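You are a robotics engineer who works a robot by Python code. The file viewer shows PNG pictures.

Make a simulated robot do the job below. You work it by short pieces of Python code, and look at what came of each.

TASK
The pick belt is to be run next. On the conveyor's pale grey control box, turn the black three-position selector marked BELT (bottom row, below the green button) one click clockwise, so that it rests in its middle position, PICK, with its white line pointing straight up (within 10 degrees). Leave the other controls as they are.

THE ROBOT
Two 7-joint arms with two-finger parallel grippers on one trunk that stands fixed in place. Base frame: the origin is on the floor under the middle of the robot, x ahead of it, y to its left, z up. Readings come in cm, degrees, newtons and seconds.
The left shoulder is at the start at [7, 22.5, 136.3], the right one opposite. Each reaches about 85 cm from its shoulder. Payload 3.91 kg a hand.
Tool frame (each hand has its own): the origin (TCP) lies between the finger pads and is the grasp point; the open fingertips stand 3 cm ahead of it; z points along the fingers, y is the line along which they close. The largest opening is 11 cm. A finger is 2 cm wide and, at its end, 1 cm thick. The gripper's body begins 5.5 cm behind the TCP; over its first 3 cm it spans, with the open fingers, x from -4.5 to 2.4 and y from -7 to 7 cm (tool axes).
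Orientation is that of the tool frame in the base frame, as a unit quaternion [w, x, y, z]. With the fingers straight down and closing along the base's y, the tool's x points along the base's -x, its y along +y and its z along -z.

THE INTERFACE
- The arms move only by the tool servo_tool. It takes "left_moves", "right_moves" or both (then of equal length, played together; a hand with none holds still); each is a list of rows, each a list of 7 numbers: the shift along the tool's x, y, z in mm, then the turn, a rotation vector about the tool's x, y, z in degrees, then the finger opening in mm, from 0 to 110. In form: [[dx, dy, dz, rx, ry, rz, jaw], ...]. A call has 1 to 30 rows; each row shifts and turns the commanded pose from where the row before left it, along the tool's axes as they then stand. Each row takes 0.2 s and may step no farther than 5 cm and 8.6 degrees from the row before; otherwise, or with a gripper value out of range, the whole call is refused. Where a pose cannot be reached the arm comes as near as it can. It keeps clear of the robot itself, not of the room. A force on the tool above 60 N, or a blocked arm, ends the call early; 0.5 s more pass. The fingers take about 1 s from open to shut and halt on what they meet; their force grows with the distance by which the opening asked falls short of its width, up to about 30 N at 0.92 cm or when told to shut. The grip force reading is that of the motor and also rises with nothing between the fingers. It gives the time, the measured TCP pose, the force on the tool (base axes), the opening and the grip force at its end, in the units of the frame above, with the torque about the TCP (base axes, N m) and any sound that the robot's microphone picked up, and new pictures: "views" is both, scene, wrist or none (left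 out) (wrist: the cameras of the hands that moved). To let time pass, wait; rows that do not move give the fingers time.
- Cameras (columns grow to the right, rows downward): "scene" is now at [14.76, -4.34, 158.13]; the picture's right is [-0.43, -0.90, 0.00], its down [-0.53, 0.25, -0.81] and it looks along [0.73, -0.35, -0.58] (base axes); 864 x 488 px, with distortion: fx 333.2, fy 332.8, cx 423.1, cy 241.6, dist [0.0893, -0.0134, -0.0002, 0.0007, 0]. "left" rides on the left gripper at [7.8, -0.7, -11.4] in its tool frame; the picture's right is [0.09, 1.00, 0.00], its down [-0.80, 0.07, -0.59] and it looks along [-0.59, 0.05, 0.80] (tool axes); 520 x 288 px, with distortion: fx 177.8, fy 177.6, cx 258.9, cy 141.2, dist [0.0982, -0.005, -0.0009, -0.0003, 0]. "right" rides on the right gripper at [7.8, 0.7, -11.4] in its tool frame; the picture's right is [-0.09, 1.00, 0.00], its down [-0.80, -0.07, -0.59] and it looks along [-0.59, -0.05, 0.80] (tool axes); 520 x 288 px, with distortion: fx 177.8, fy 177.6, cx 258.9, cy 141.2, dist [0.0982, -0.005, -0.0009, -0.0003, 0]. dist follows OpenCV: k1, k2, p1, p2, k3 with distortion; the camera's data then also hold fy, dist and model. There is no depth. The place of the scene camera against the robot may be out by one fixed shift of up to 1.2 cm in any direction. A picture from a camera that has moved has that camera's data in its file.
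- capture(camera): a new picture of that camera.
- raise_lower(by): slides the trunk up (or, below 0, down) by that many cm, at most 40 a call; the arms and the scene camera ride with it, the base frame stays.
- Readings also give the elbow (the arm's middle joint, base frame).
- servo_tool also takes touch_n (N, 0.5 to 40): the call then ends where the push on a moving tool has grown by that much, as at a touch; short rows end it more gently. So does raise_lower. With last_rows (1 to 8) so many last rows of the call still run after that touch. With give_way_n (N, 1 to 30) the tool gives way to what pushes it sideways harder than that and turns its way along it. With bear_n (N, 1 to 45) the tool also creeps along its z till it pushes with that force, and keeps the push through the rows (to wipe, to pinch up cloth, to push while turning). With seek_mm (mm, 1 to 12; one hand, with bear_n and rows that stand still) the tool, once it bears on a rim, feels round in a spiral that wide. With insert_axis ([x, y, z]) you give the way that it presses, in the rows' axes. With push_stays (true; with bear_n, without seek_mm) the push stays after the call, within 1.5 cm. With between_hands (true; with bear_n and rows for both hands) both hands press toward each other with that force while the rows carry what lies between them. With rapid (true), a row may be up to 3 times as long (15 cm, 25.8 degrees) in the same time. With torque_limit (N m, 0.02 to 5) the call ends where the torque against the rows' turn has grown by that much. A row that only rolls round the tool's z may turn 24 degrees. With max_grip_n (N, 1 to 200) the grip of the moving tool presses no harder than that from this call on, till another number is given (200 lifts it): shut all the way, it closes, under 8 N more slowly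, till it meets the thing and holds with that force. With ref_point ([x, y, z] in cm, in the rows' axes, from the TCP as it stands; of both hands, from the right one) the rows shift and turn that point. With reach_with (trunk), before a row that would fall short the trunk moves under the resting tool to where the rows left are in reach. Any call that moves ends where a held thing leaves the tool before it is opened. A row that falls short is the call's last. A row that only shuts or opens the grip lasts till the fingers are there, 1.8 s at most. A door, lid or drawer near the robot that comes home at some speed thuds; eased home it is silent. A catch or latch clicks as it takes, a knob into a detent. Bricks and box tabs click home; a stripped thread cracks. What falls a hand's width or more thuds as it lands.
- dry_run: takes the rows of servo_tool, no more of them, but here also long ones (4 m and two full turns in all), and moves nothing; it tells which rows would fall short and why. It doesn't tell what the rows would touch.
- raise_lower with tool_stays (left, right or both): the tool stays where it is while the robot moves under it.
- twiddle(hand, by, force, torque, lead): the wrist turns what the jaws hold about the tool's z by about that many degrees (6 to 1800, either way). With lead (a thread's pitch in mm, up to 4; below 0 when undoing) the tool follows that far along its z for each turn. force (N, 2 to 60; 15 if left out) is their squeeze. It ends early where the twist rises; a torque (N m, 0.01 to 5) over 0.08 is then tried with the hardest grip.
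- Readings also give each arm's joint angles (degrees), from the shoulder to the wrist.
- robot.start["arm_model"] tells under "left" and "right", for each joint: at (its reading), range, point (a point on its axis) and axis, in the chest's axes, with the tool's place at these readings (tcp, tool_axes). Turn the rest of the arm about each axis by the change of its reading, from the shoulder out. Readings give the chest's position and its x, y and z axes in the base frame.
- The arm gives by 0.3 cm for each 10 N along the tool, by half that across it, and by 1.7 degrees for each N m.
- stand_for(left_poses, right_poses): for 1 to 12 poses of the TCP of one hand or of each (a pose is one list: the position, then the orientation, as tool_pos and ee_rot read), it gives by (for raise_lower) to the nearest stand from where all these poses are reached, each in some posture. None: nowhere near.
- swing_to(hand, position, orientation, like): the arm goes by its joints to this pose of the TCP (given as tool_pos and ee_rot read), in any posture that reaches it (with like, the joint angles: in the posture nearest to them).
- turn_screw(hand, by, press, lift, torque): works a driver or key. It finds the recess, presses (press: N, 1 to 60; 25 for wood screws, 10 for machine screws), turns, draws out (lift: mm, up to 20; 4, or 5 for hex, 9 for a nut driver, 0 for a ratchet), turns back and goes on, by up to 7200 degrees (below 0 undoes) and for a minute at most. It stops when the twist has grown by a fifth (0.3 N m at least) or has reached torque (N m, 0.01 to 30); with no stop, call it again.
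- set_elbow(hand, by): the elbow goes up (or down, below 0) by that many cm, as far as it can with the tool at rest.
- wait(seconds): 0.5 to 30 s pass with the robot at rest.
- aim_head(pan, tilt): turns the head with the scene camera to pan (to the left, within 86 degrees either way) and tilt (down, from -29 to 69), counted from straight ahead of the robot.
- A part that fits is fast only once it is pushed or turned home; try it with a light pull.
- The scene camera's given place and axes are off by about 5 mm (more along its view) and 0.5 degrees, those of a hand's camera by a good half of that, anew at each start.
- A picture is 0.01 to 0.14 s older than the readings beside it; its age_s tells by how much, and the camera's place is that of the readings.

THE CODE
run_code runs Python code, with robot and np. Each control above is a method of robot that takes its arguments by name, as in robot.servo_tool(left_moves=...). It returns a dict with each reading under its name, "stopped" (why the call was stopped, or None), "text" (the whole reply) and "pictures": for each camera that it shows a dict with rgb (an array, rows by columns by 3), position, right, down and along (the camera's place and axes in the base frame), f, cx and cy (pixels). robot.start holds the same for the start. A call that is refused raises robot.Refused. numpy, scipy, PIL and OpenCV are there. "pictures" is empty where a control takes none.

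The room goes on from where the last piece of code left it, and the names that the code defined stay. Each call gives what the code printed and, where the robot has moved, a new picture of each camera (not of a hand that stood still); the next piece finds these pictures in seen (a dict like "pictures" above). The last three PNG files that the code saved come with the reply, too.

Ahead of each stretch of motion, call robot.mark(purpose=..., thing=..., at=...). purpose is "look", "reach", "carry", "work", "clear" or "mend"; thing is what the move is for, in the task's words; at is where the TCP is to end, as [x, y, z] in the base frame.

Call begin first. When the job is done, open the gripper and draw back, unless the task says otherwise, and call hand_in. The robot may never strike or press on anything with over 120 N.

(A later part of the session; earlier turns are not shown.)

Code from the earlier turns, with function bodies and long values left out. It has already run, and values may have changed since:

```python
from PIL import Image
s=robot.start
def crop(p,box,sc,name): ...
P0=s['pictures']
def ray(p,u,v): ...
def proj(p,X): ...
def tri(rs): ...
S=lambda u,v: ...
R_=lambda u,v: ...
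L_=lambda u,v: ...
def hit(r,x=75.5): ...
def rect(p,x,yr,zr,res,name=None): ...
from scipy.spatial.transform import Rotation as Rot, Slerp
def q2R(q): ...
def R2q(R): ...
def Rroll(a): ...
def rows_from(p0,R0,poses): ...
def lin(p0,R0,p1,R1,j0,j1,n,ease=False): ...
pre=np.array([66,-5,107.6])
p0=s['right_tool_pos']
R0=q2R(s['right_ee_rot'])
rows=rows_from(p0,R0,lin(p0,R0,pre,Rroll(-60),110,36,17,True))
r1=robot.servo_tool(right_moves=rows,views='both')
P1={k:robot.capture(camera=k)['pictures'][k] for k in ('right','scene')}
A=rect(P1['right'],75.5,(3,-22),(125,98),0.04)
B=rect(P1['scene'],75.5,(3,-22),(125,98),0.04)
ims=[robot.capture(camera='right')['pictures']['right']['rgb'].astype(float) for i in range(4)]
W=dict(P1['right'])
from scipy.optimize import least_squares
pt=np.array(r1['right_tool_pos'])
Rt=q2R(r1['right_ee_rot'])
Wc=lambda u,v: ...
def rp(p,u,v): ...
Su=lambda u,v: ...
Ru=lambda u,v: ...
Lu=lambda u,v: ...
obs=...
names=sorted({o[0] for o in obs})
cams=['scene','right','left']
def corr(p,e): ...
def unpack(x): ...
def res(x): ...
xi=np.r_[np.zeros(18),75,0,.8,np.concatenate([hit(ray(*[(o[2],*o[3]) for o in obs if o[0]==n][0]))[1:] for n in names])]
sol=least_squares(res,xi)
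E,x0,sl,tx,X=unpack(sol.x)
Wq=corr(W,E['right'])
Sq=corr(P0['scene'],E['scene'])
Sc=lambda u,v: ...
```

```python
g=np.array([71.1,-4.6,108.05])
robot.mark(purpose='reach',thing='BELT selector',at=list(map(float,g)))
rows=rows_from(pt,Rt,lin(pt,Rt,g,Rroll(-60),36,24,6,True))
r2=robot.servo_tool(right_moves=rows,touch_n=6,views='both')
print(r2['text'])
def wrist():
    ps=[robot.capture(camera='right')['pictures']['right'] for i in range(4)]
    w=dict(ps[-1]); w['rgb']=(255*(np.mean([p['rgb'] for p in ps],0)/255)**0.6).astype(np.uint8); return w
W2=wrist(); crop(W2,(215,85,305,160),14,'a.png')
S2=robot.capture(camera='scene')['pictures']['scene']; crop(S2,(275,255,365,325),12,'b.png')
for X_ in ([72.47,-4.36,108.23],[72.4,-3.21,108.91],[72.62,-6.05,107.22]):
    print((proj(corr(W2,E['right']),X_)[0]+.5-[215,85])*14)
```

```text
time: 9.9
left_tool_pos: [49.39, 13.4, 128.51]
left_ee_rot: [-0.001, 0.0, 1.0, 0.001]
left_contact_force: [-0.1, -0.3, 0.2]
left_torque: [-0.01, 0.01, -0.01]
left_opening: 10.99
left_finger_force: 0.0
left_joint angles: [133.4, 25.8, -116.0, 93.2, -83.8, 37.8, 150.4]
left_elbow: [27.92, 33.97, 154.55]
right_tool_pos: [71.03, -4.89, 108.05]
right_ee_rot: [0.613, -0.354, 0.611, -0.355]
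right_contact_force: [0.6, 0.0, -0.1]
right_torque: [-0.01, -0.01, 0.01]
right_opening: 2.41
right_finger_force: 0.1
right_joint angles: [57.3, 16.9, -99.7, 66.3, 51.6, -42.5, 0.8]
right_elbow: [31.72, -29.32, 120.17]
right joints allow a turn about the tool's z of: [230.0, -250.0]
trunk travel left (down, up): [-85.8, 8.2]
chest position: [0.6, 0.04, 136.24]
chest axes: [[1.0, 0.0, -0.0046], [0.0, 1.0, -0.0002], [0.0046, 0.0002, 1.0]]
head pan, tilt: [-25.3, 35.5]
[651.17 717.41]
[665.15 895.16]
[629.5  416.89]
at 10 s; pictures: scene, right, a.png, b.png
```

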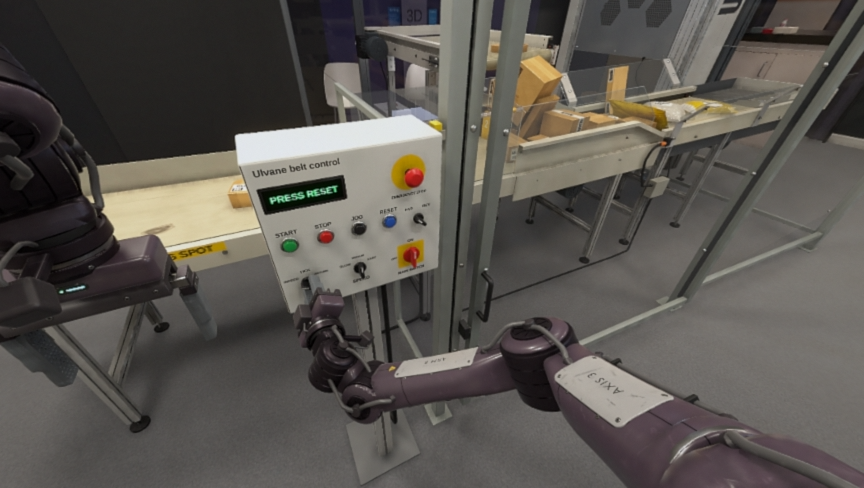

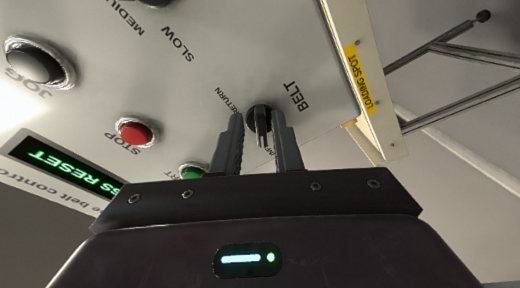

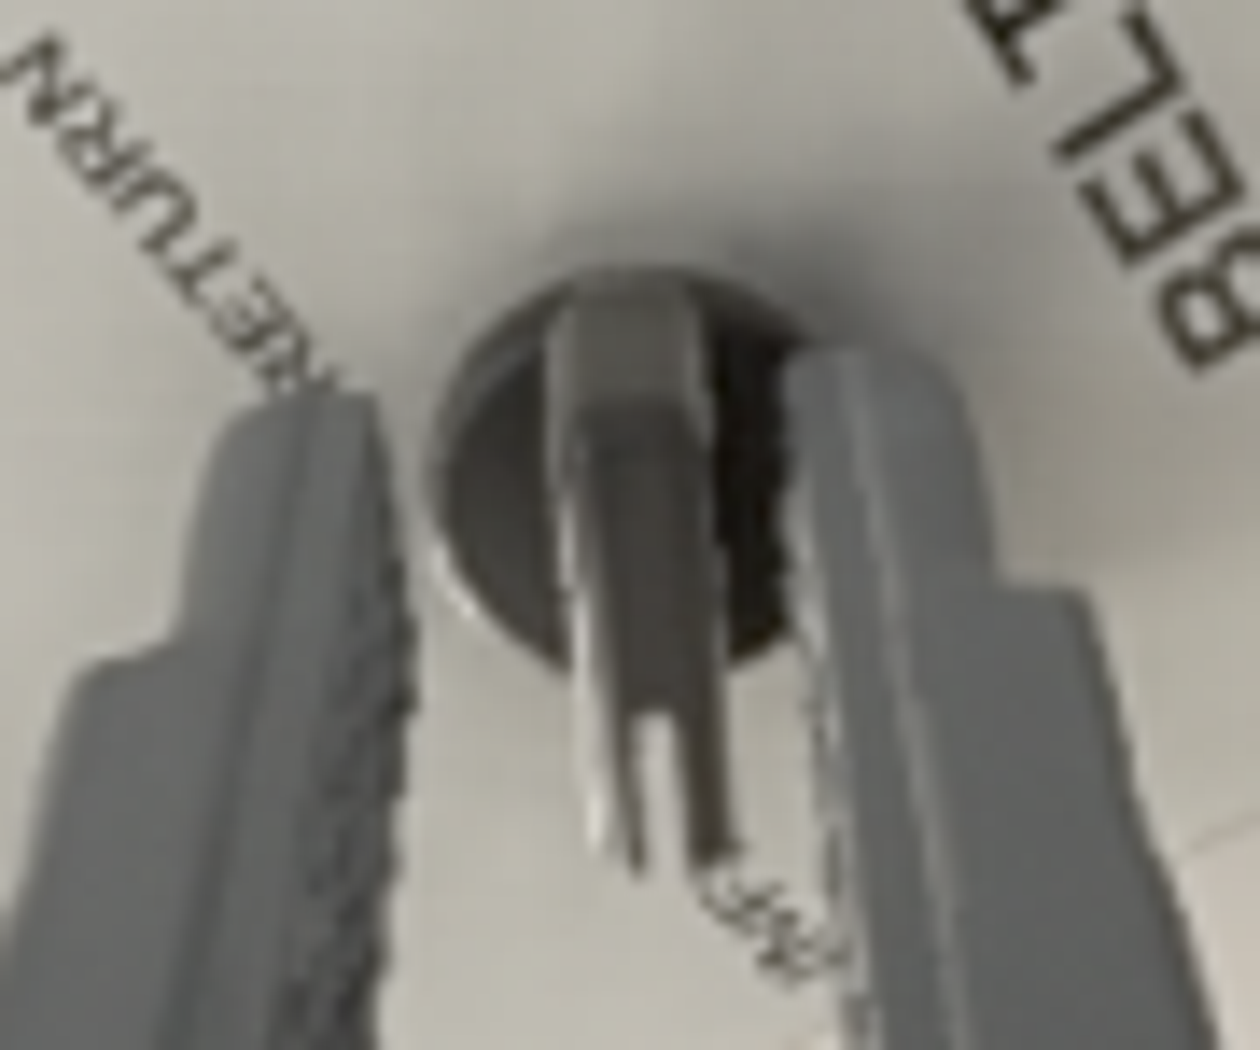

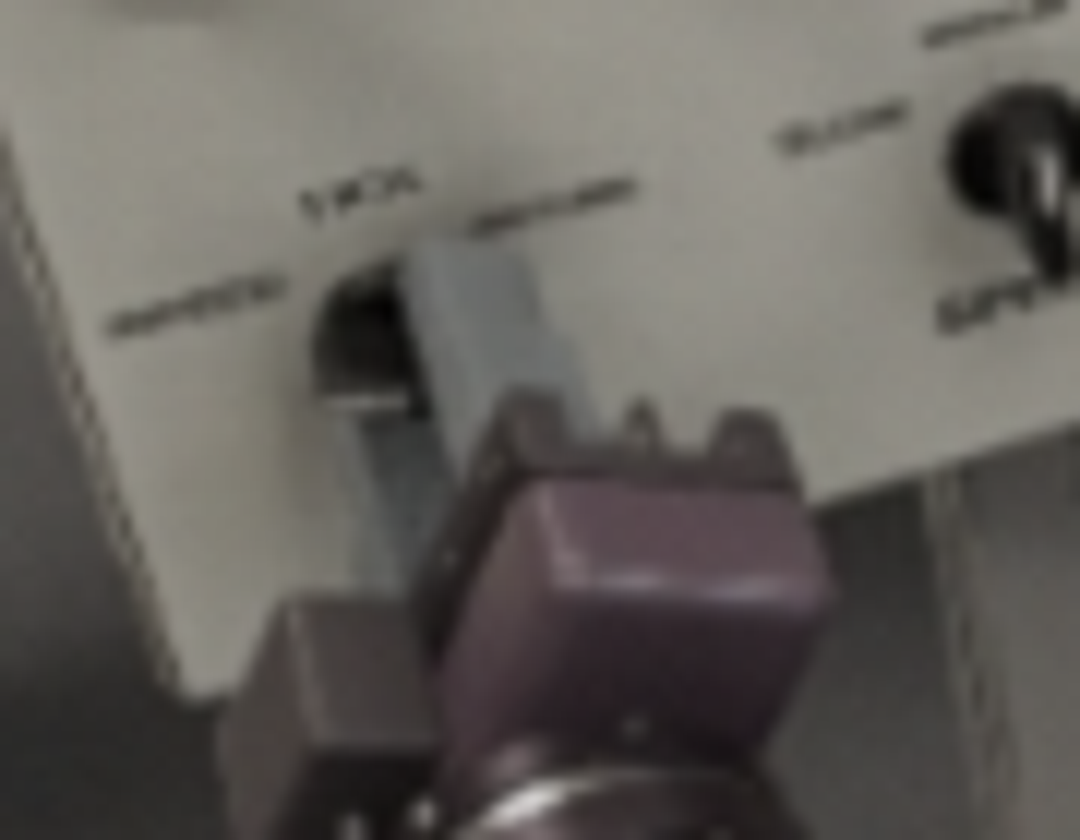

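```python
robot.mark(purpose='reach',thing='BELT selector',at=[71.1,-4.6,108.0])
r3=robot.servo_tool(right_moves=[[-2.0,2.3,0.5,0,0,0,18],[0,0,0,0,0,0,0],[0,0,0,0,0,0,0]],max_grip_n=15,views='both')
print(r3['text'])
W3=wrist(); crop(W3,(215,85,305,160),14,'a.png')
```

```text
time: 12.0
left_tool_pos: [49.68, 13.49, 128.46]
left_ee_rot: [-0.001, 0.0, 1.0, 0.001]
left_contact_force: [0.4, 0.4, 0.5]
left_mean force: [0.0, -0.12, 0.28]
left_torque: [0.01, 0.0, -0.01]
left_opening: 10.99
left_finger_force: 0.2
left_joint angles: [133.4, 25.8, -116.0, 93.2, -83.8, 37.8, 150.5]
left_elbow: [27.92, 33.97, 154.55]
right_tool_pos: [71.13, -4.61, 107.95]
right_ee_rot: [0.613, -0.352, 0.613, -0.353]
right_contact_force: [0.8, -0.5, -1.8]
right_mean force: [-0.33, -0.39, -0.44]
right_torque: [0.01, 0.07, 0.0]
right_opening: 0.88
right_finger_force: 13.0
right_joint angles: [57.1, 16.3, -99.4, 65.8, 51.6, -42.5, 0.9]
right_elbow: [31.57, -29.45, 120.12]
right joints allow a turn about the tool's z of: [220.0, -260.0]
trunk travel left (down, up): [-85.8, 8.2]
chest position: [0.71, 0.07, 136.31]
chest axes: [[1.0, 0.0, -0.0058], [0.0, 1.0, -0.0001], [0.0058, 0.0001, 1.0]]
head pan, tilt: [-25.3, 35.5]
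at 12 s; pictures: scene, right, a.png
```

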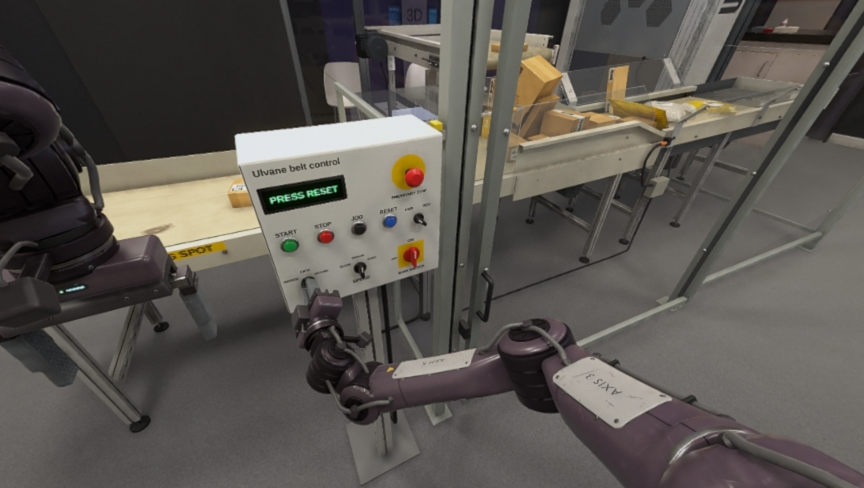

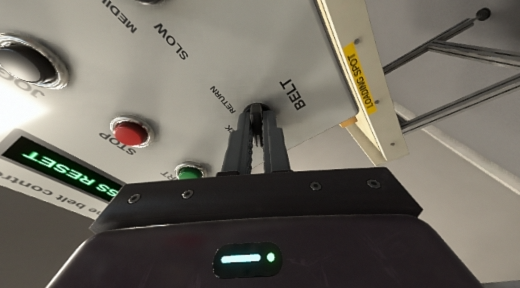

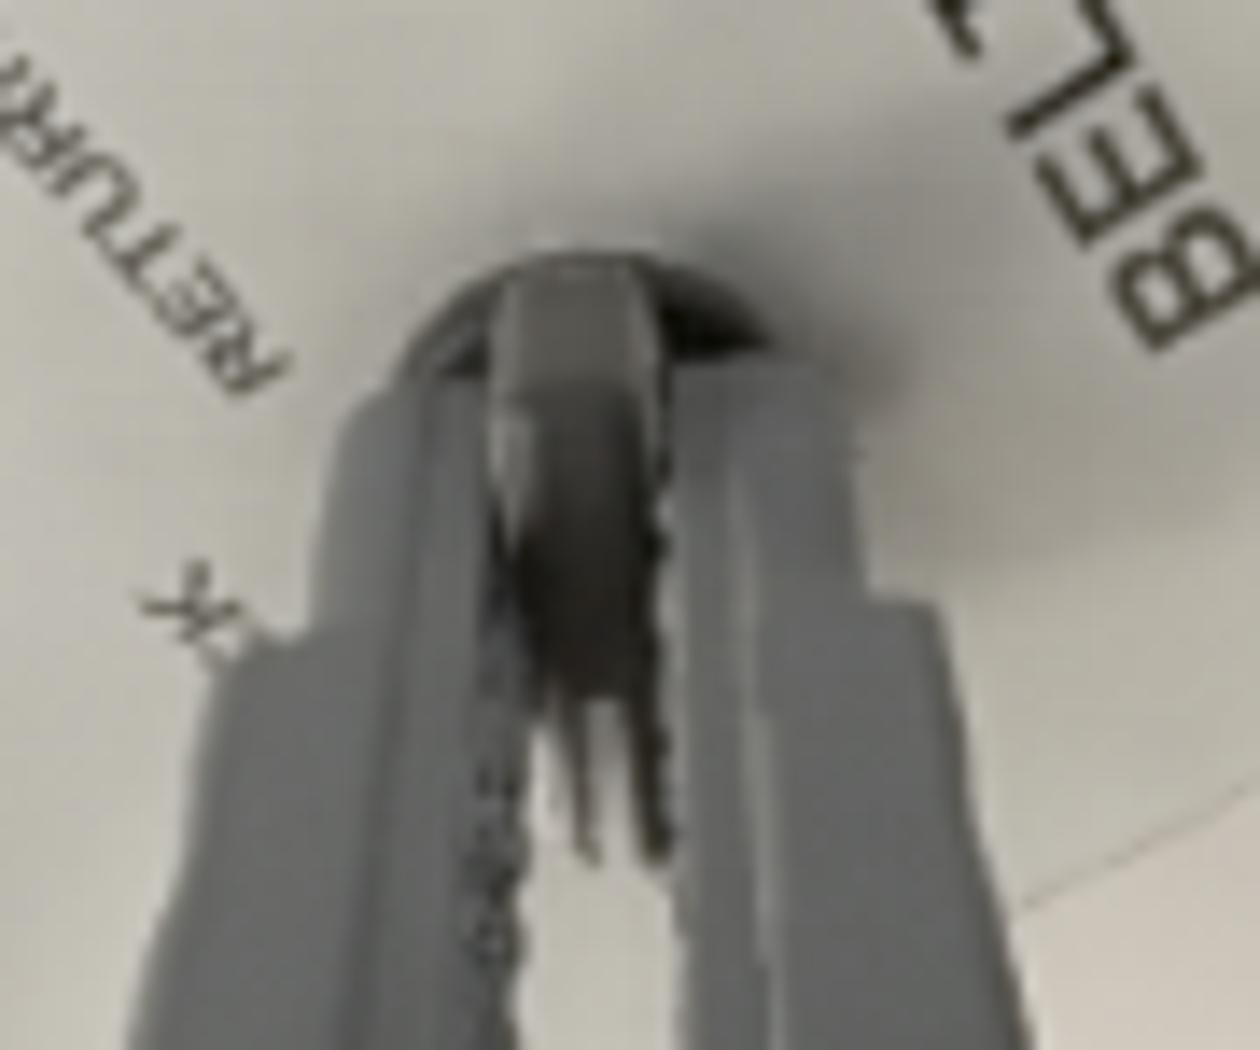

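```python
robot.mark(purpose='work',thing='BELT selector',at=[71.1,-4.6,108.0])
steps=[3,6,7,7,7,7,7,7,6,3]
r4=robot.servo_tool(right_moves=[[0,0,0,0,0,a,0] for a in steps],max_grip_n=25,torque_limit=0.8,views='both')
print(r4['text'])
W4=wrist(); crop(W4,(215,85,305,160),14,'a.png')
```

```text
time: 14.3
left_tool_pos: [49.68, 13.5, 128.45]
left_ee_rot: [-0.002, 0.001, 1.0, 0.0]
left_contact_force: [0.1, 0.5, 0.5]
left_torque: [-0.02, -0.03, -0.02]
left_opening: 10.99
left_finger_force: 0.0
left_joint angles: [133.4, 25.9, -115.9, 93.4, -83.8, 37.7, 150.6]
left_elbow: [27.88, 33.96, 154.7]
right_tool_pos: [71.13, -4.56, 107.93]
right_ee_rot: [0.707, 0.0, 0.707, 0.0]
right_contact_force: [0.1, -0.3, -5.3]
right_torque: [0.0, 0.2, 0.06]
right_opening: 0.88
right_finger_force: 21.3
right_joint angles: [44.9, 14.1, -79.0, 66.1, 50.2, -30.0, 44.7]
right_elbow: [28.17, -27.62, 115.52]
right joints allow a turn about the tool's z of: [160.0, -320.0]
trunk travel left (down, up): [-85.8, 8.2]
chest position: [0.83, -0.02, 136.31]
chest axes: [[1.0, 0.0, -0.0061], [0.0, 1.0, -0.0001], [0.0061, 0.0001, 1.0]]
head pan, tilt: [-25.3, 35.5]
heard: click
at 14 s; pictures: scene, right, a.png
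```

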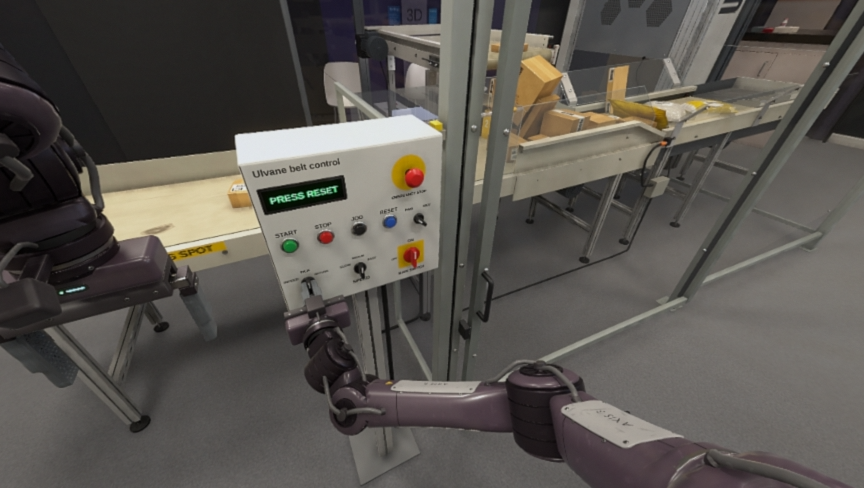

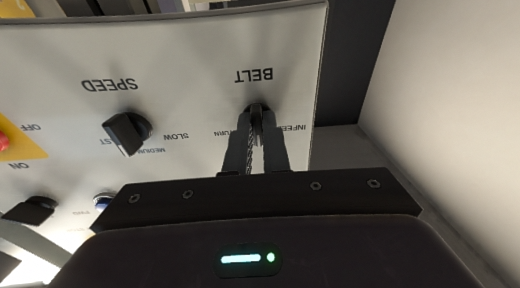

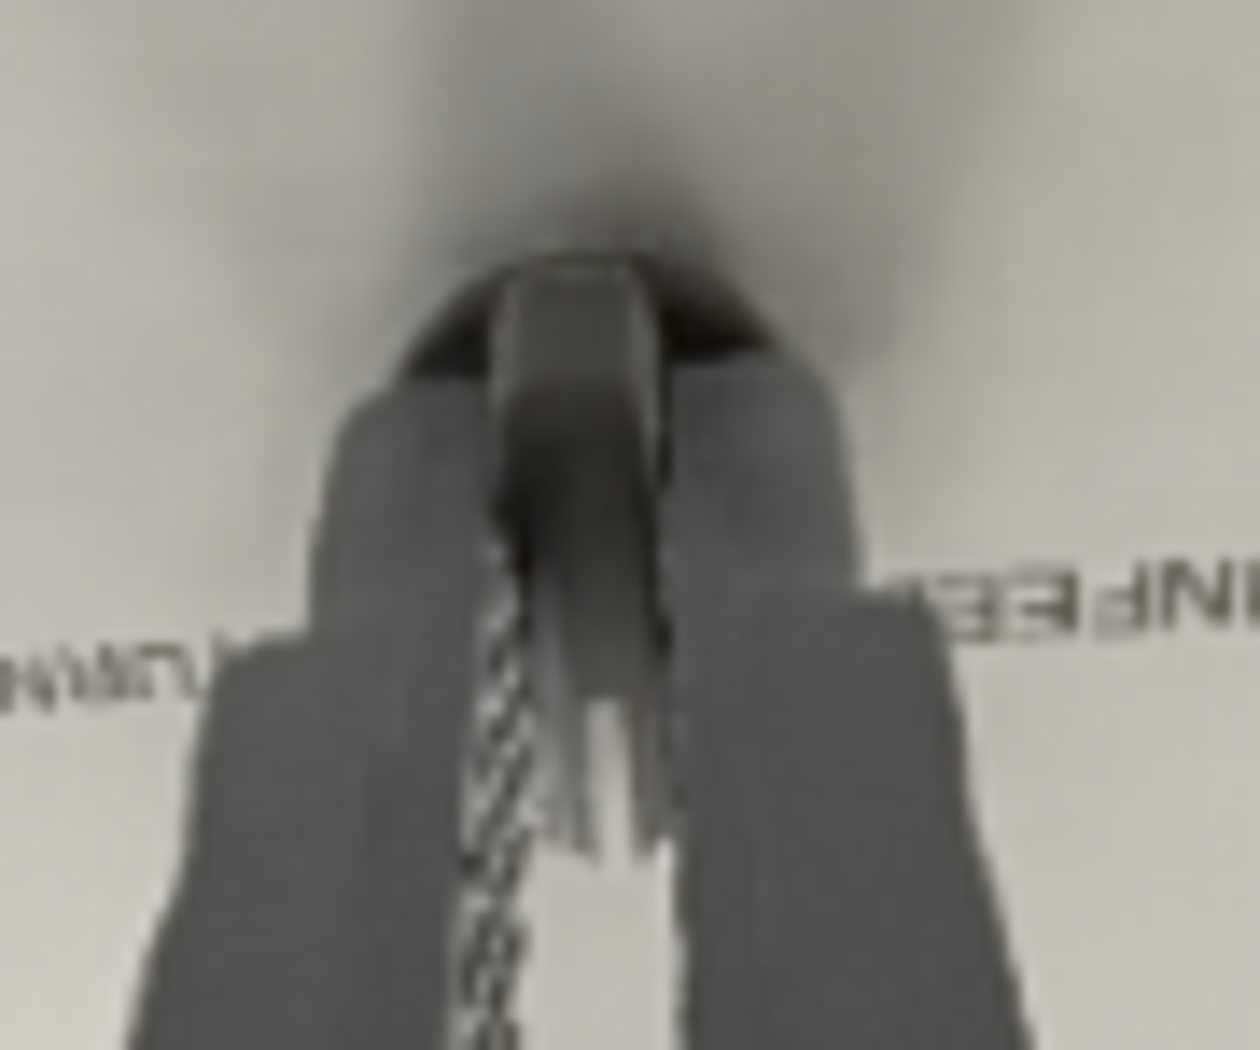

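```python
rows=[[0,0,0,0,0,0,40]]+[[0,0,-d,0,0,0,j] for d,j in [(10,40),(20,45),(30,55),(30,60),(30,60),(20,60),(10,60)]]
print(robot.dry_run(right_moves=rows)['text'])
robot.mark(purpose='clear',thing='BELT selector',at=[56.1,-4.6,108.0])
r5=robot.servo_tool(right_moves=rows,views='both')
print(r5['text'])
W5=wrist(); S5=robot.capture(camera='scene')['pictures']['scene']
A=rect(corr(W5,E['right']),72.5,(1,-10),(114,102),0.02); B=rect(corr(S5,E['scene']),72.5,(1,-10),(114,102),0.02)
Image.fromarray(np.hstack([A,B])).save('a.png')
Image.fromarray(np.hstack([rect(p,75,(2,-39),(137,99),0.06) for p in (P1['scene'],S5)])).save('b.png')
```

```text
every row is in reach
time: 18.0
left_tool_pos: [49.35, 13.23, 128.48]
left_ee_rot: [-0.001, 0.001, 1.0, 0.0]
left_contact_force: [-0.2, -0.3, 0.2]
left_torque: [-0.01, 0.01, 0.01]
left_opening: 10.99
left_finger_force: 0.0
left_joint angles: [133.2, 25.7, -116.1, 93.0, -83.7, 37.7, 150.4]
left_elbow: [27.98, 33.82, 154.81]
right_tool_pos: [55.95, -4.13, 108.17]
right_ee_rot: [0.709, -0.002, 0.705, -0.001]
right_contact_force: [0.1, -0.8, -0.3]
right_torque: [-0.02, 0.0, 0.0]
right_opening: 5.96
right_finger_force: 0.0
right_joint angles: [32.5, 22.3, -85.3, 94.3, 74.3, -30.5, 20.9]
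right_elbow: [22.49, -31.92, 112.26]
right joints allow a turn about the tool's z of: [180.0, -200.0]
trunk travel left (down, up): [-85.9, 8.1]
chest position: [0.46, -0.05, 136.31]
chest axes: [[1.0, 0.0, -0.0038], [0.0, 1.0, -0.0002], [0.0038, 0.0002, 1.0]]
head pan, tilt: [-25.3, 35.5]
at 18 s; pictures: scene, right, a.png, b.png
```

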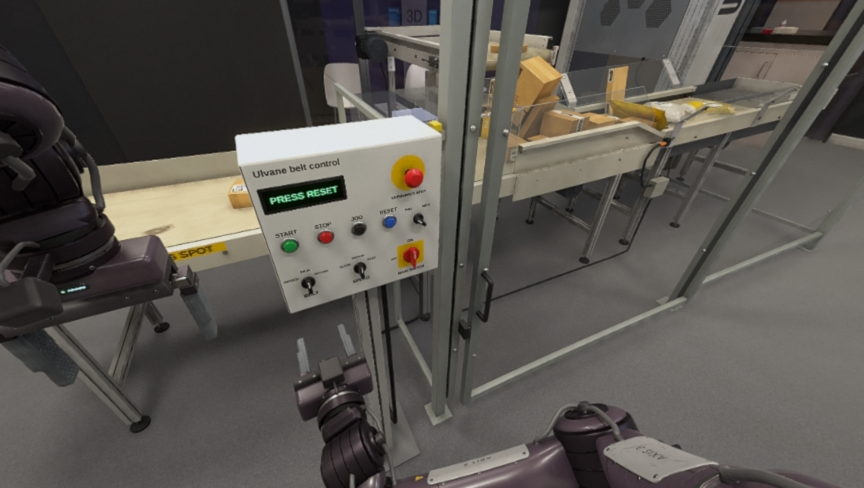

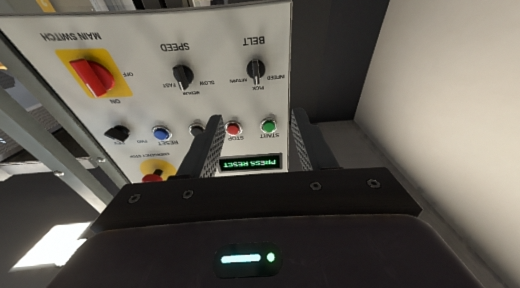

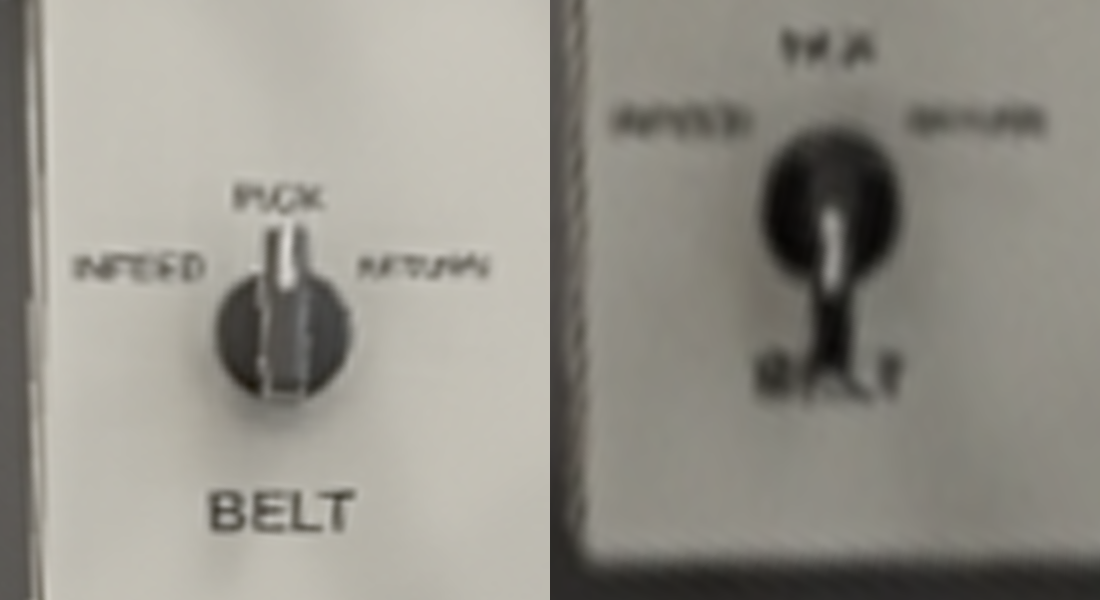

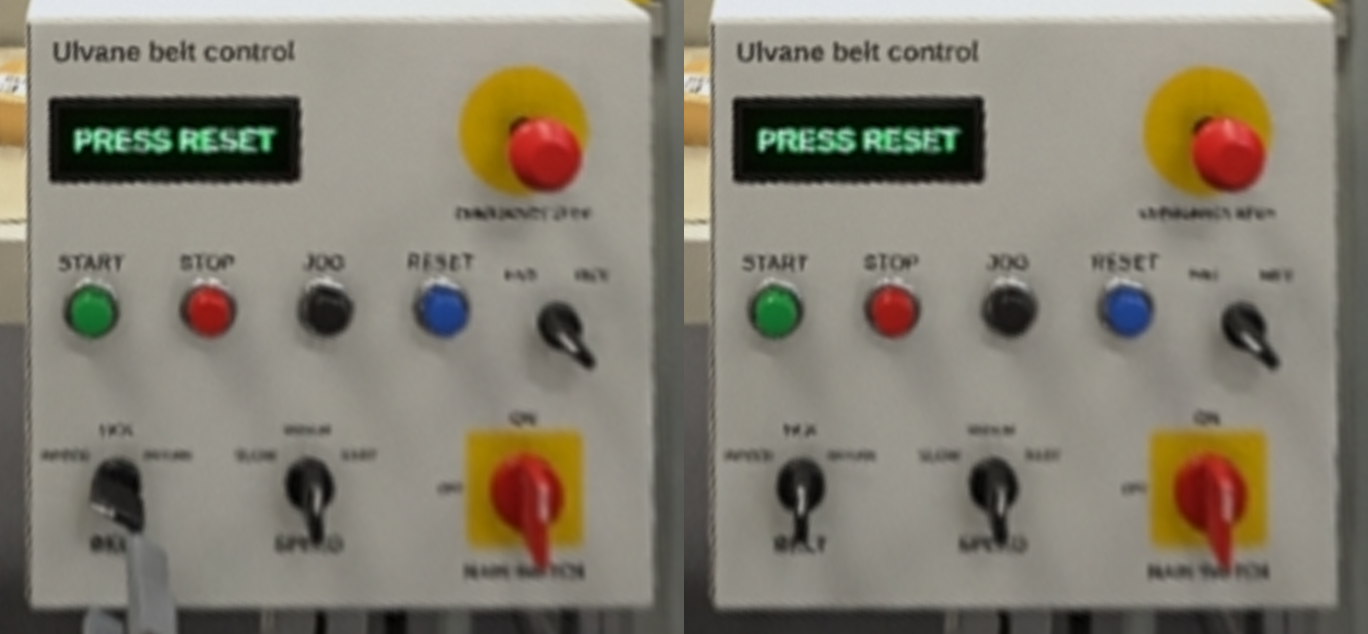

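Request:
hand_in()

```text
Handed in.
```

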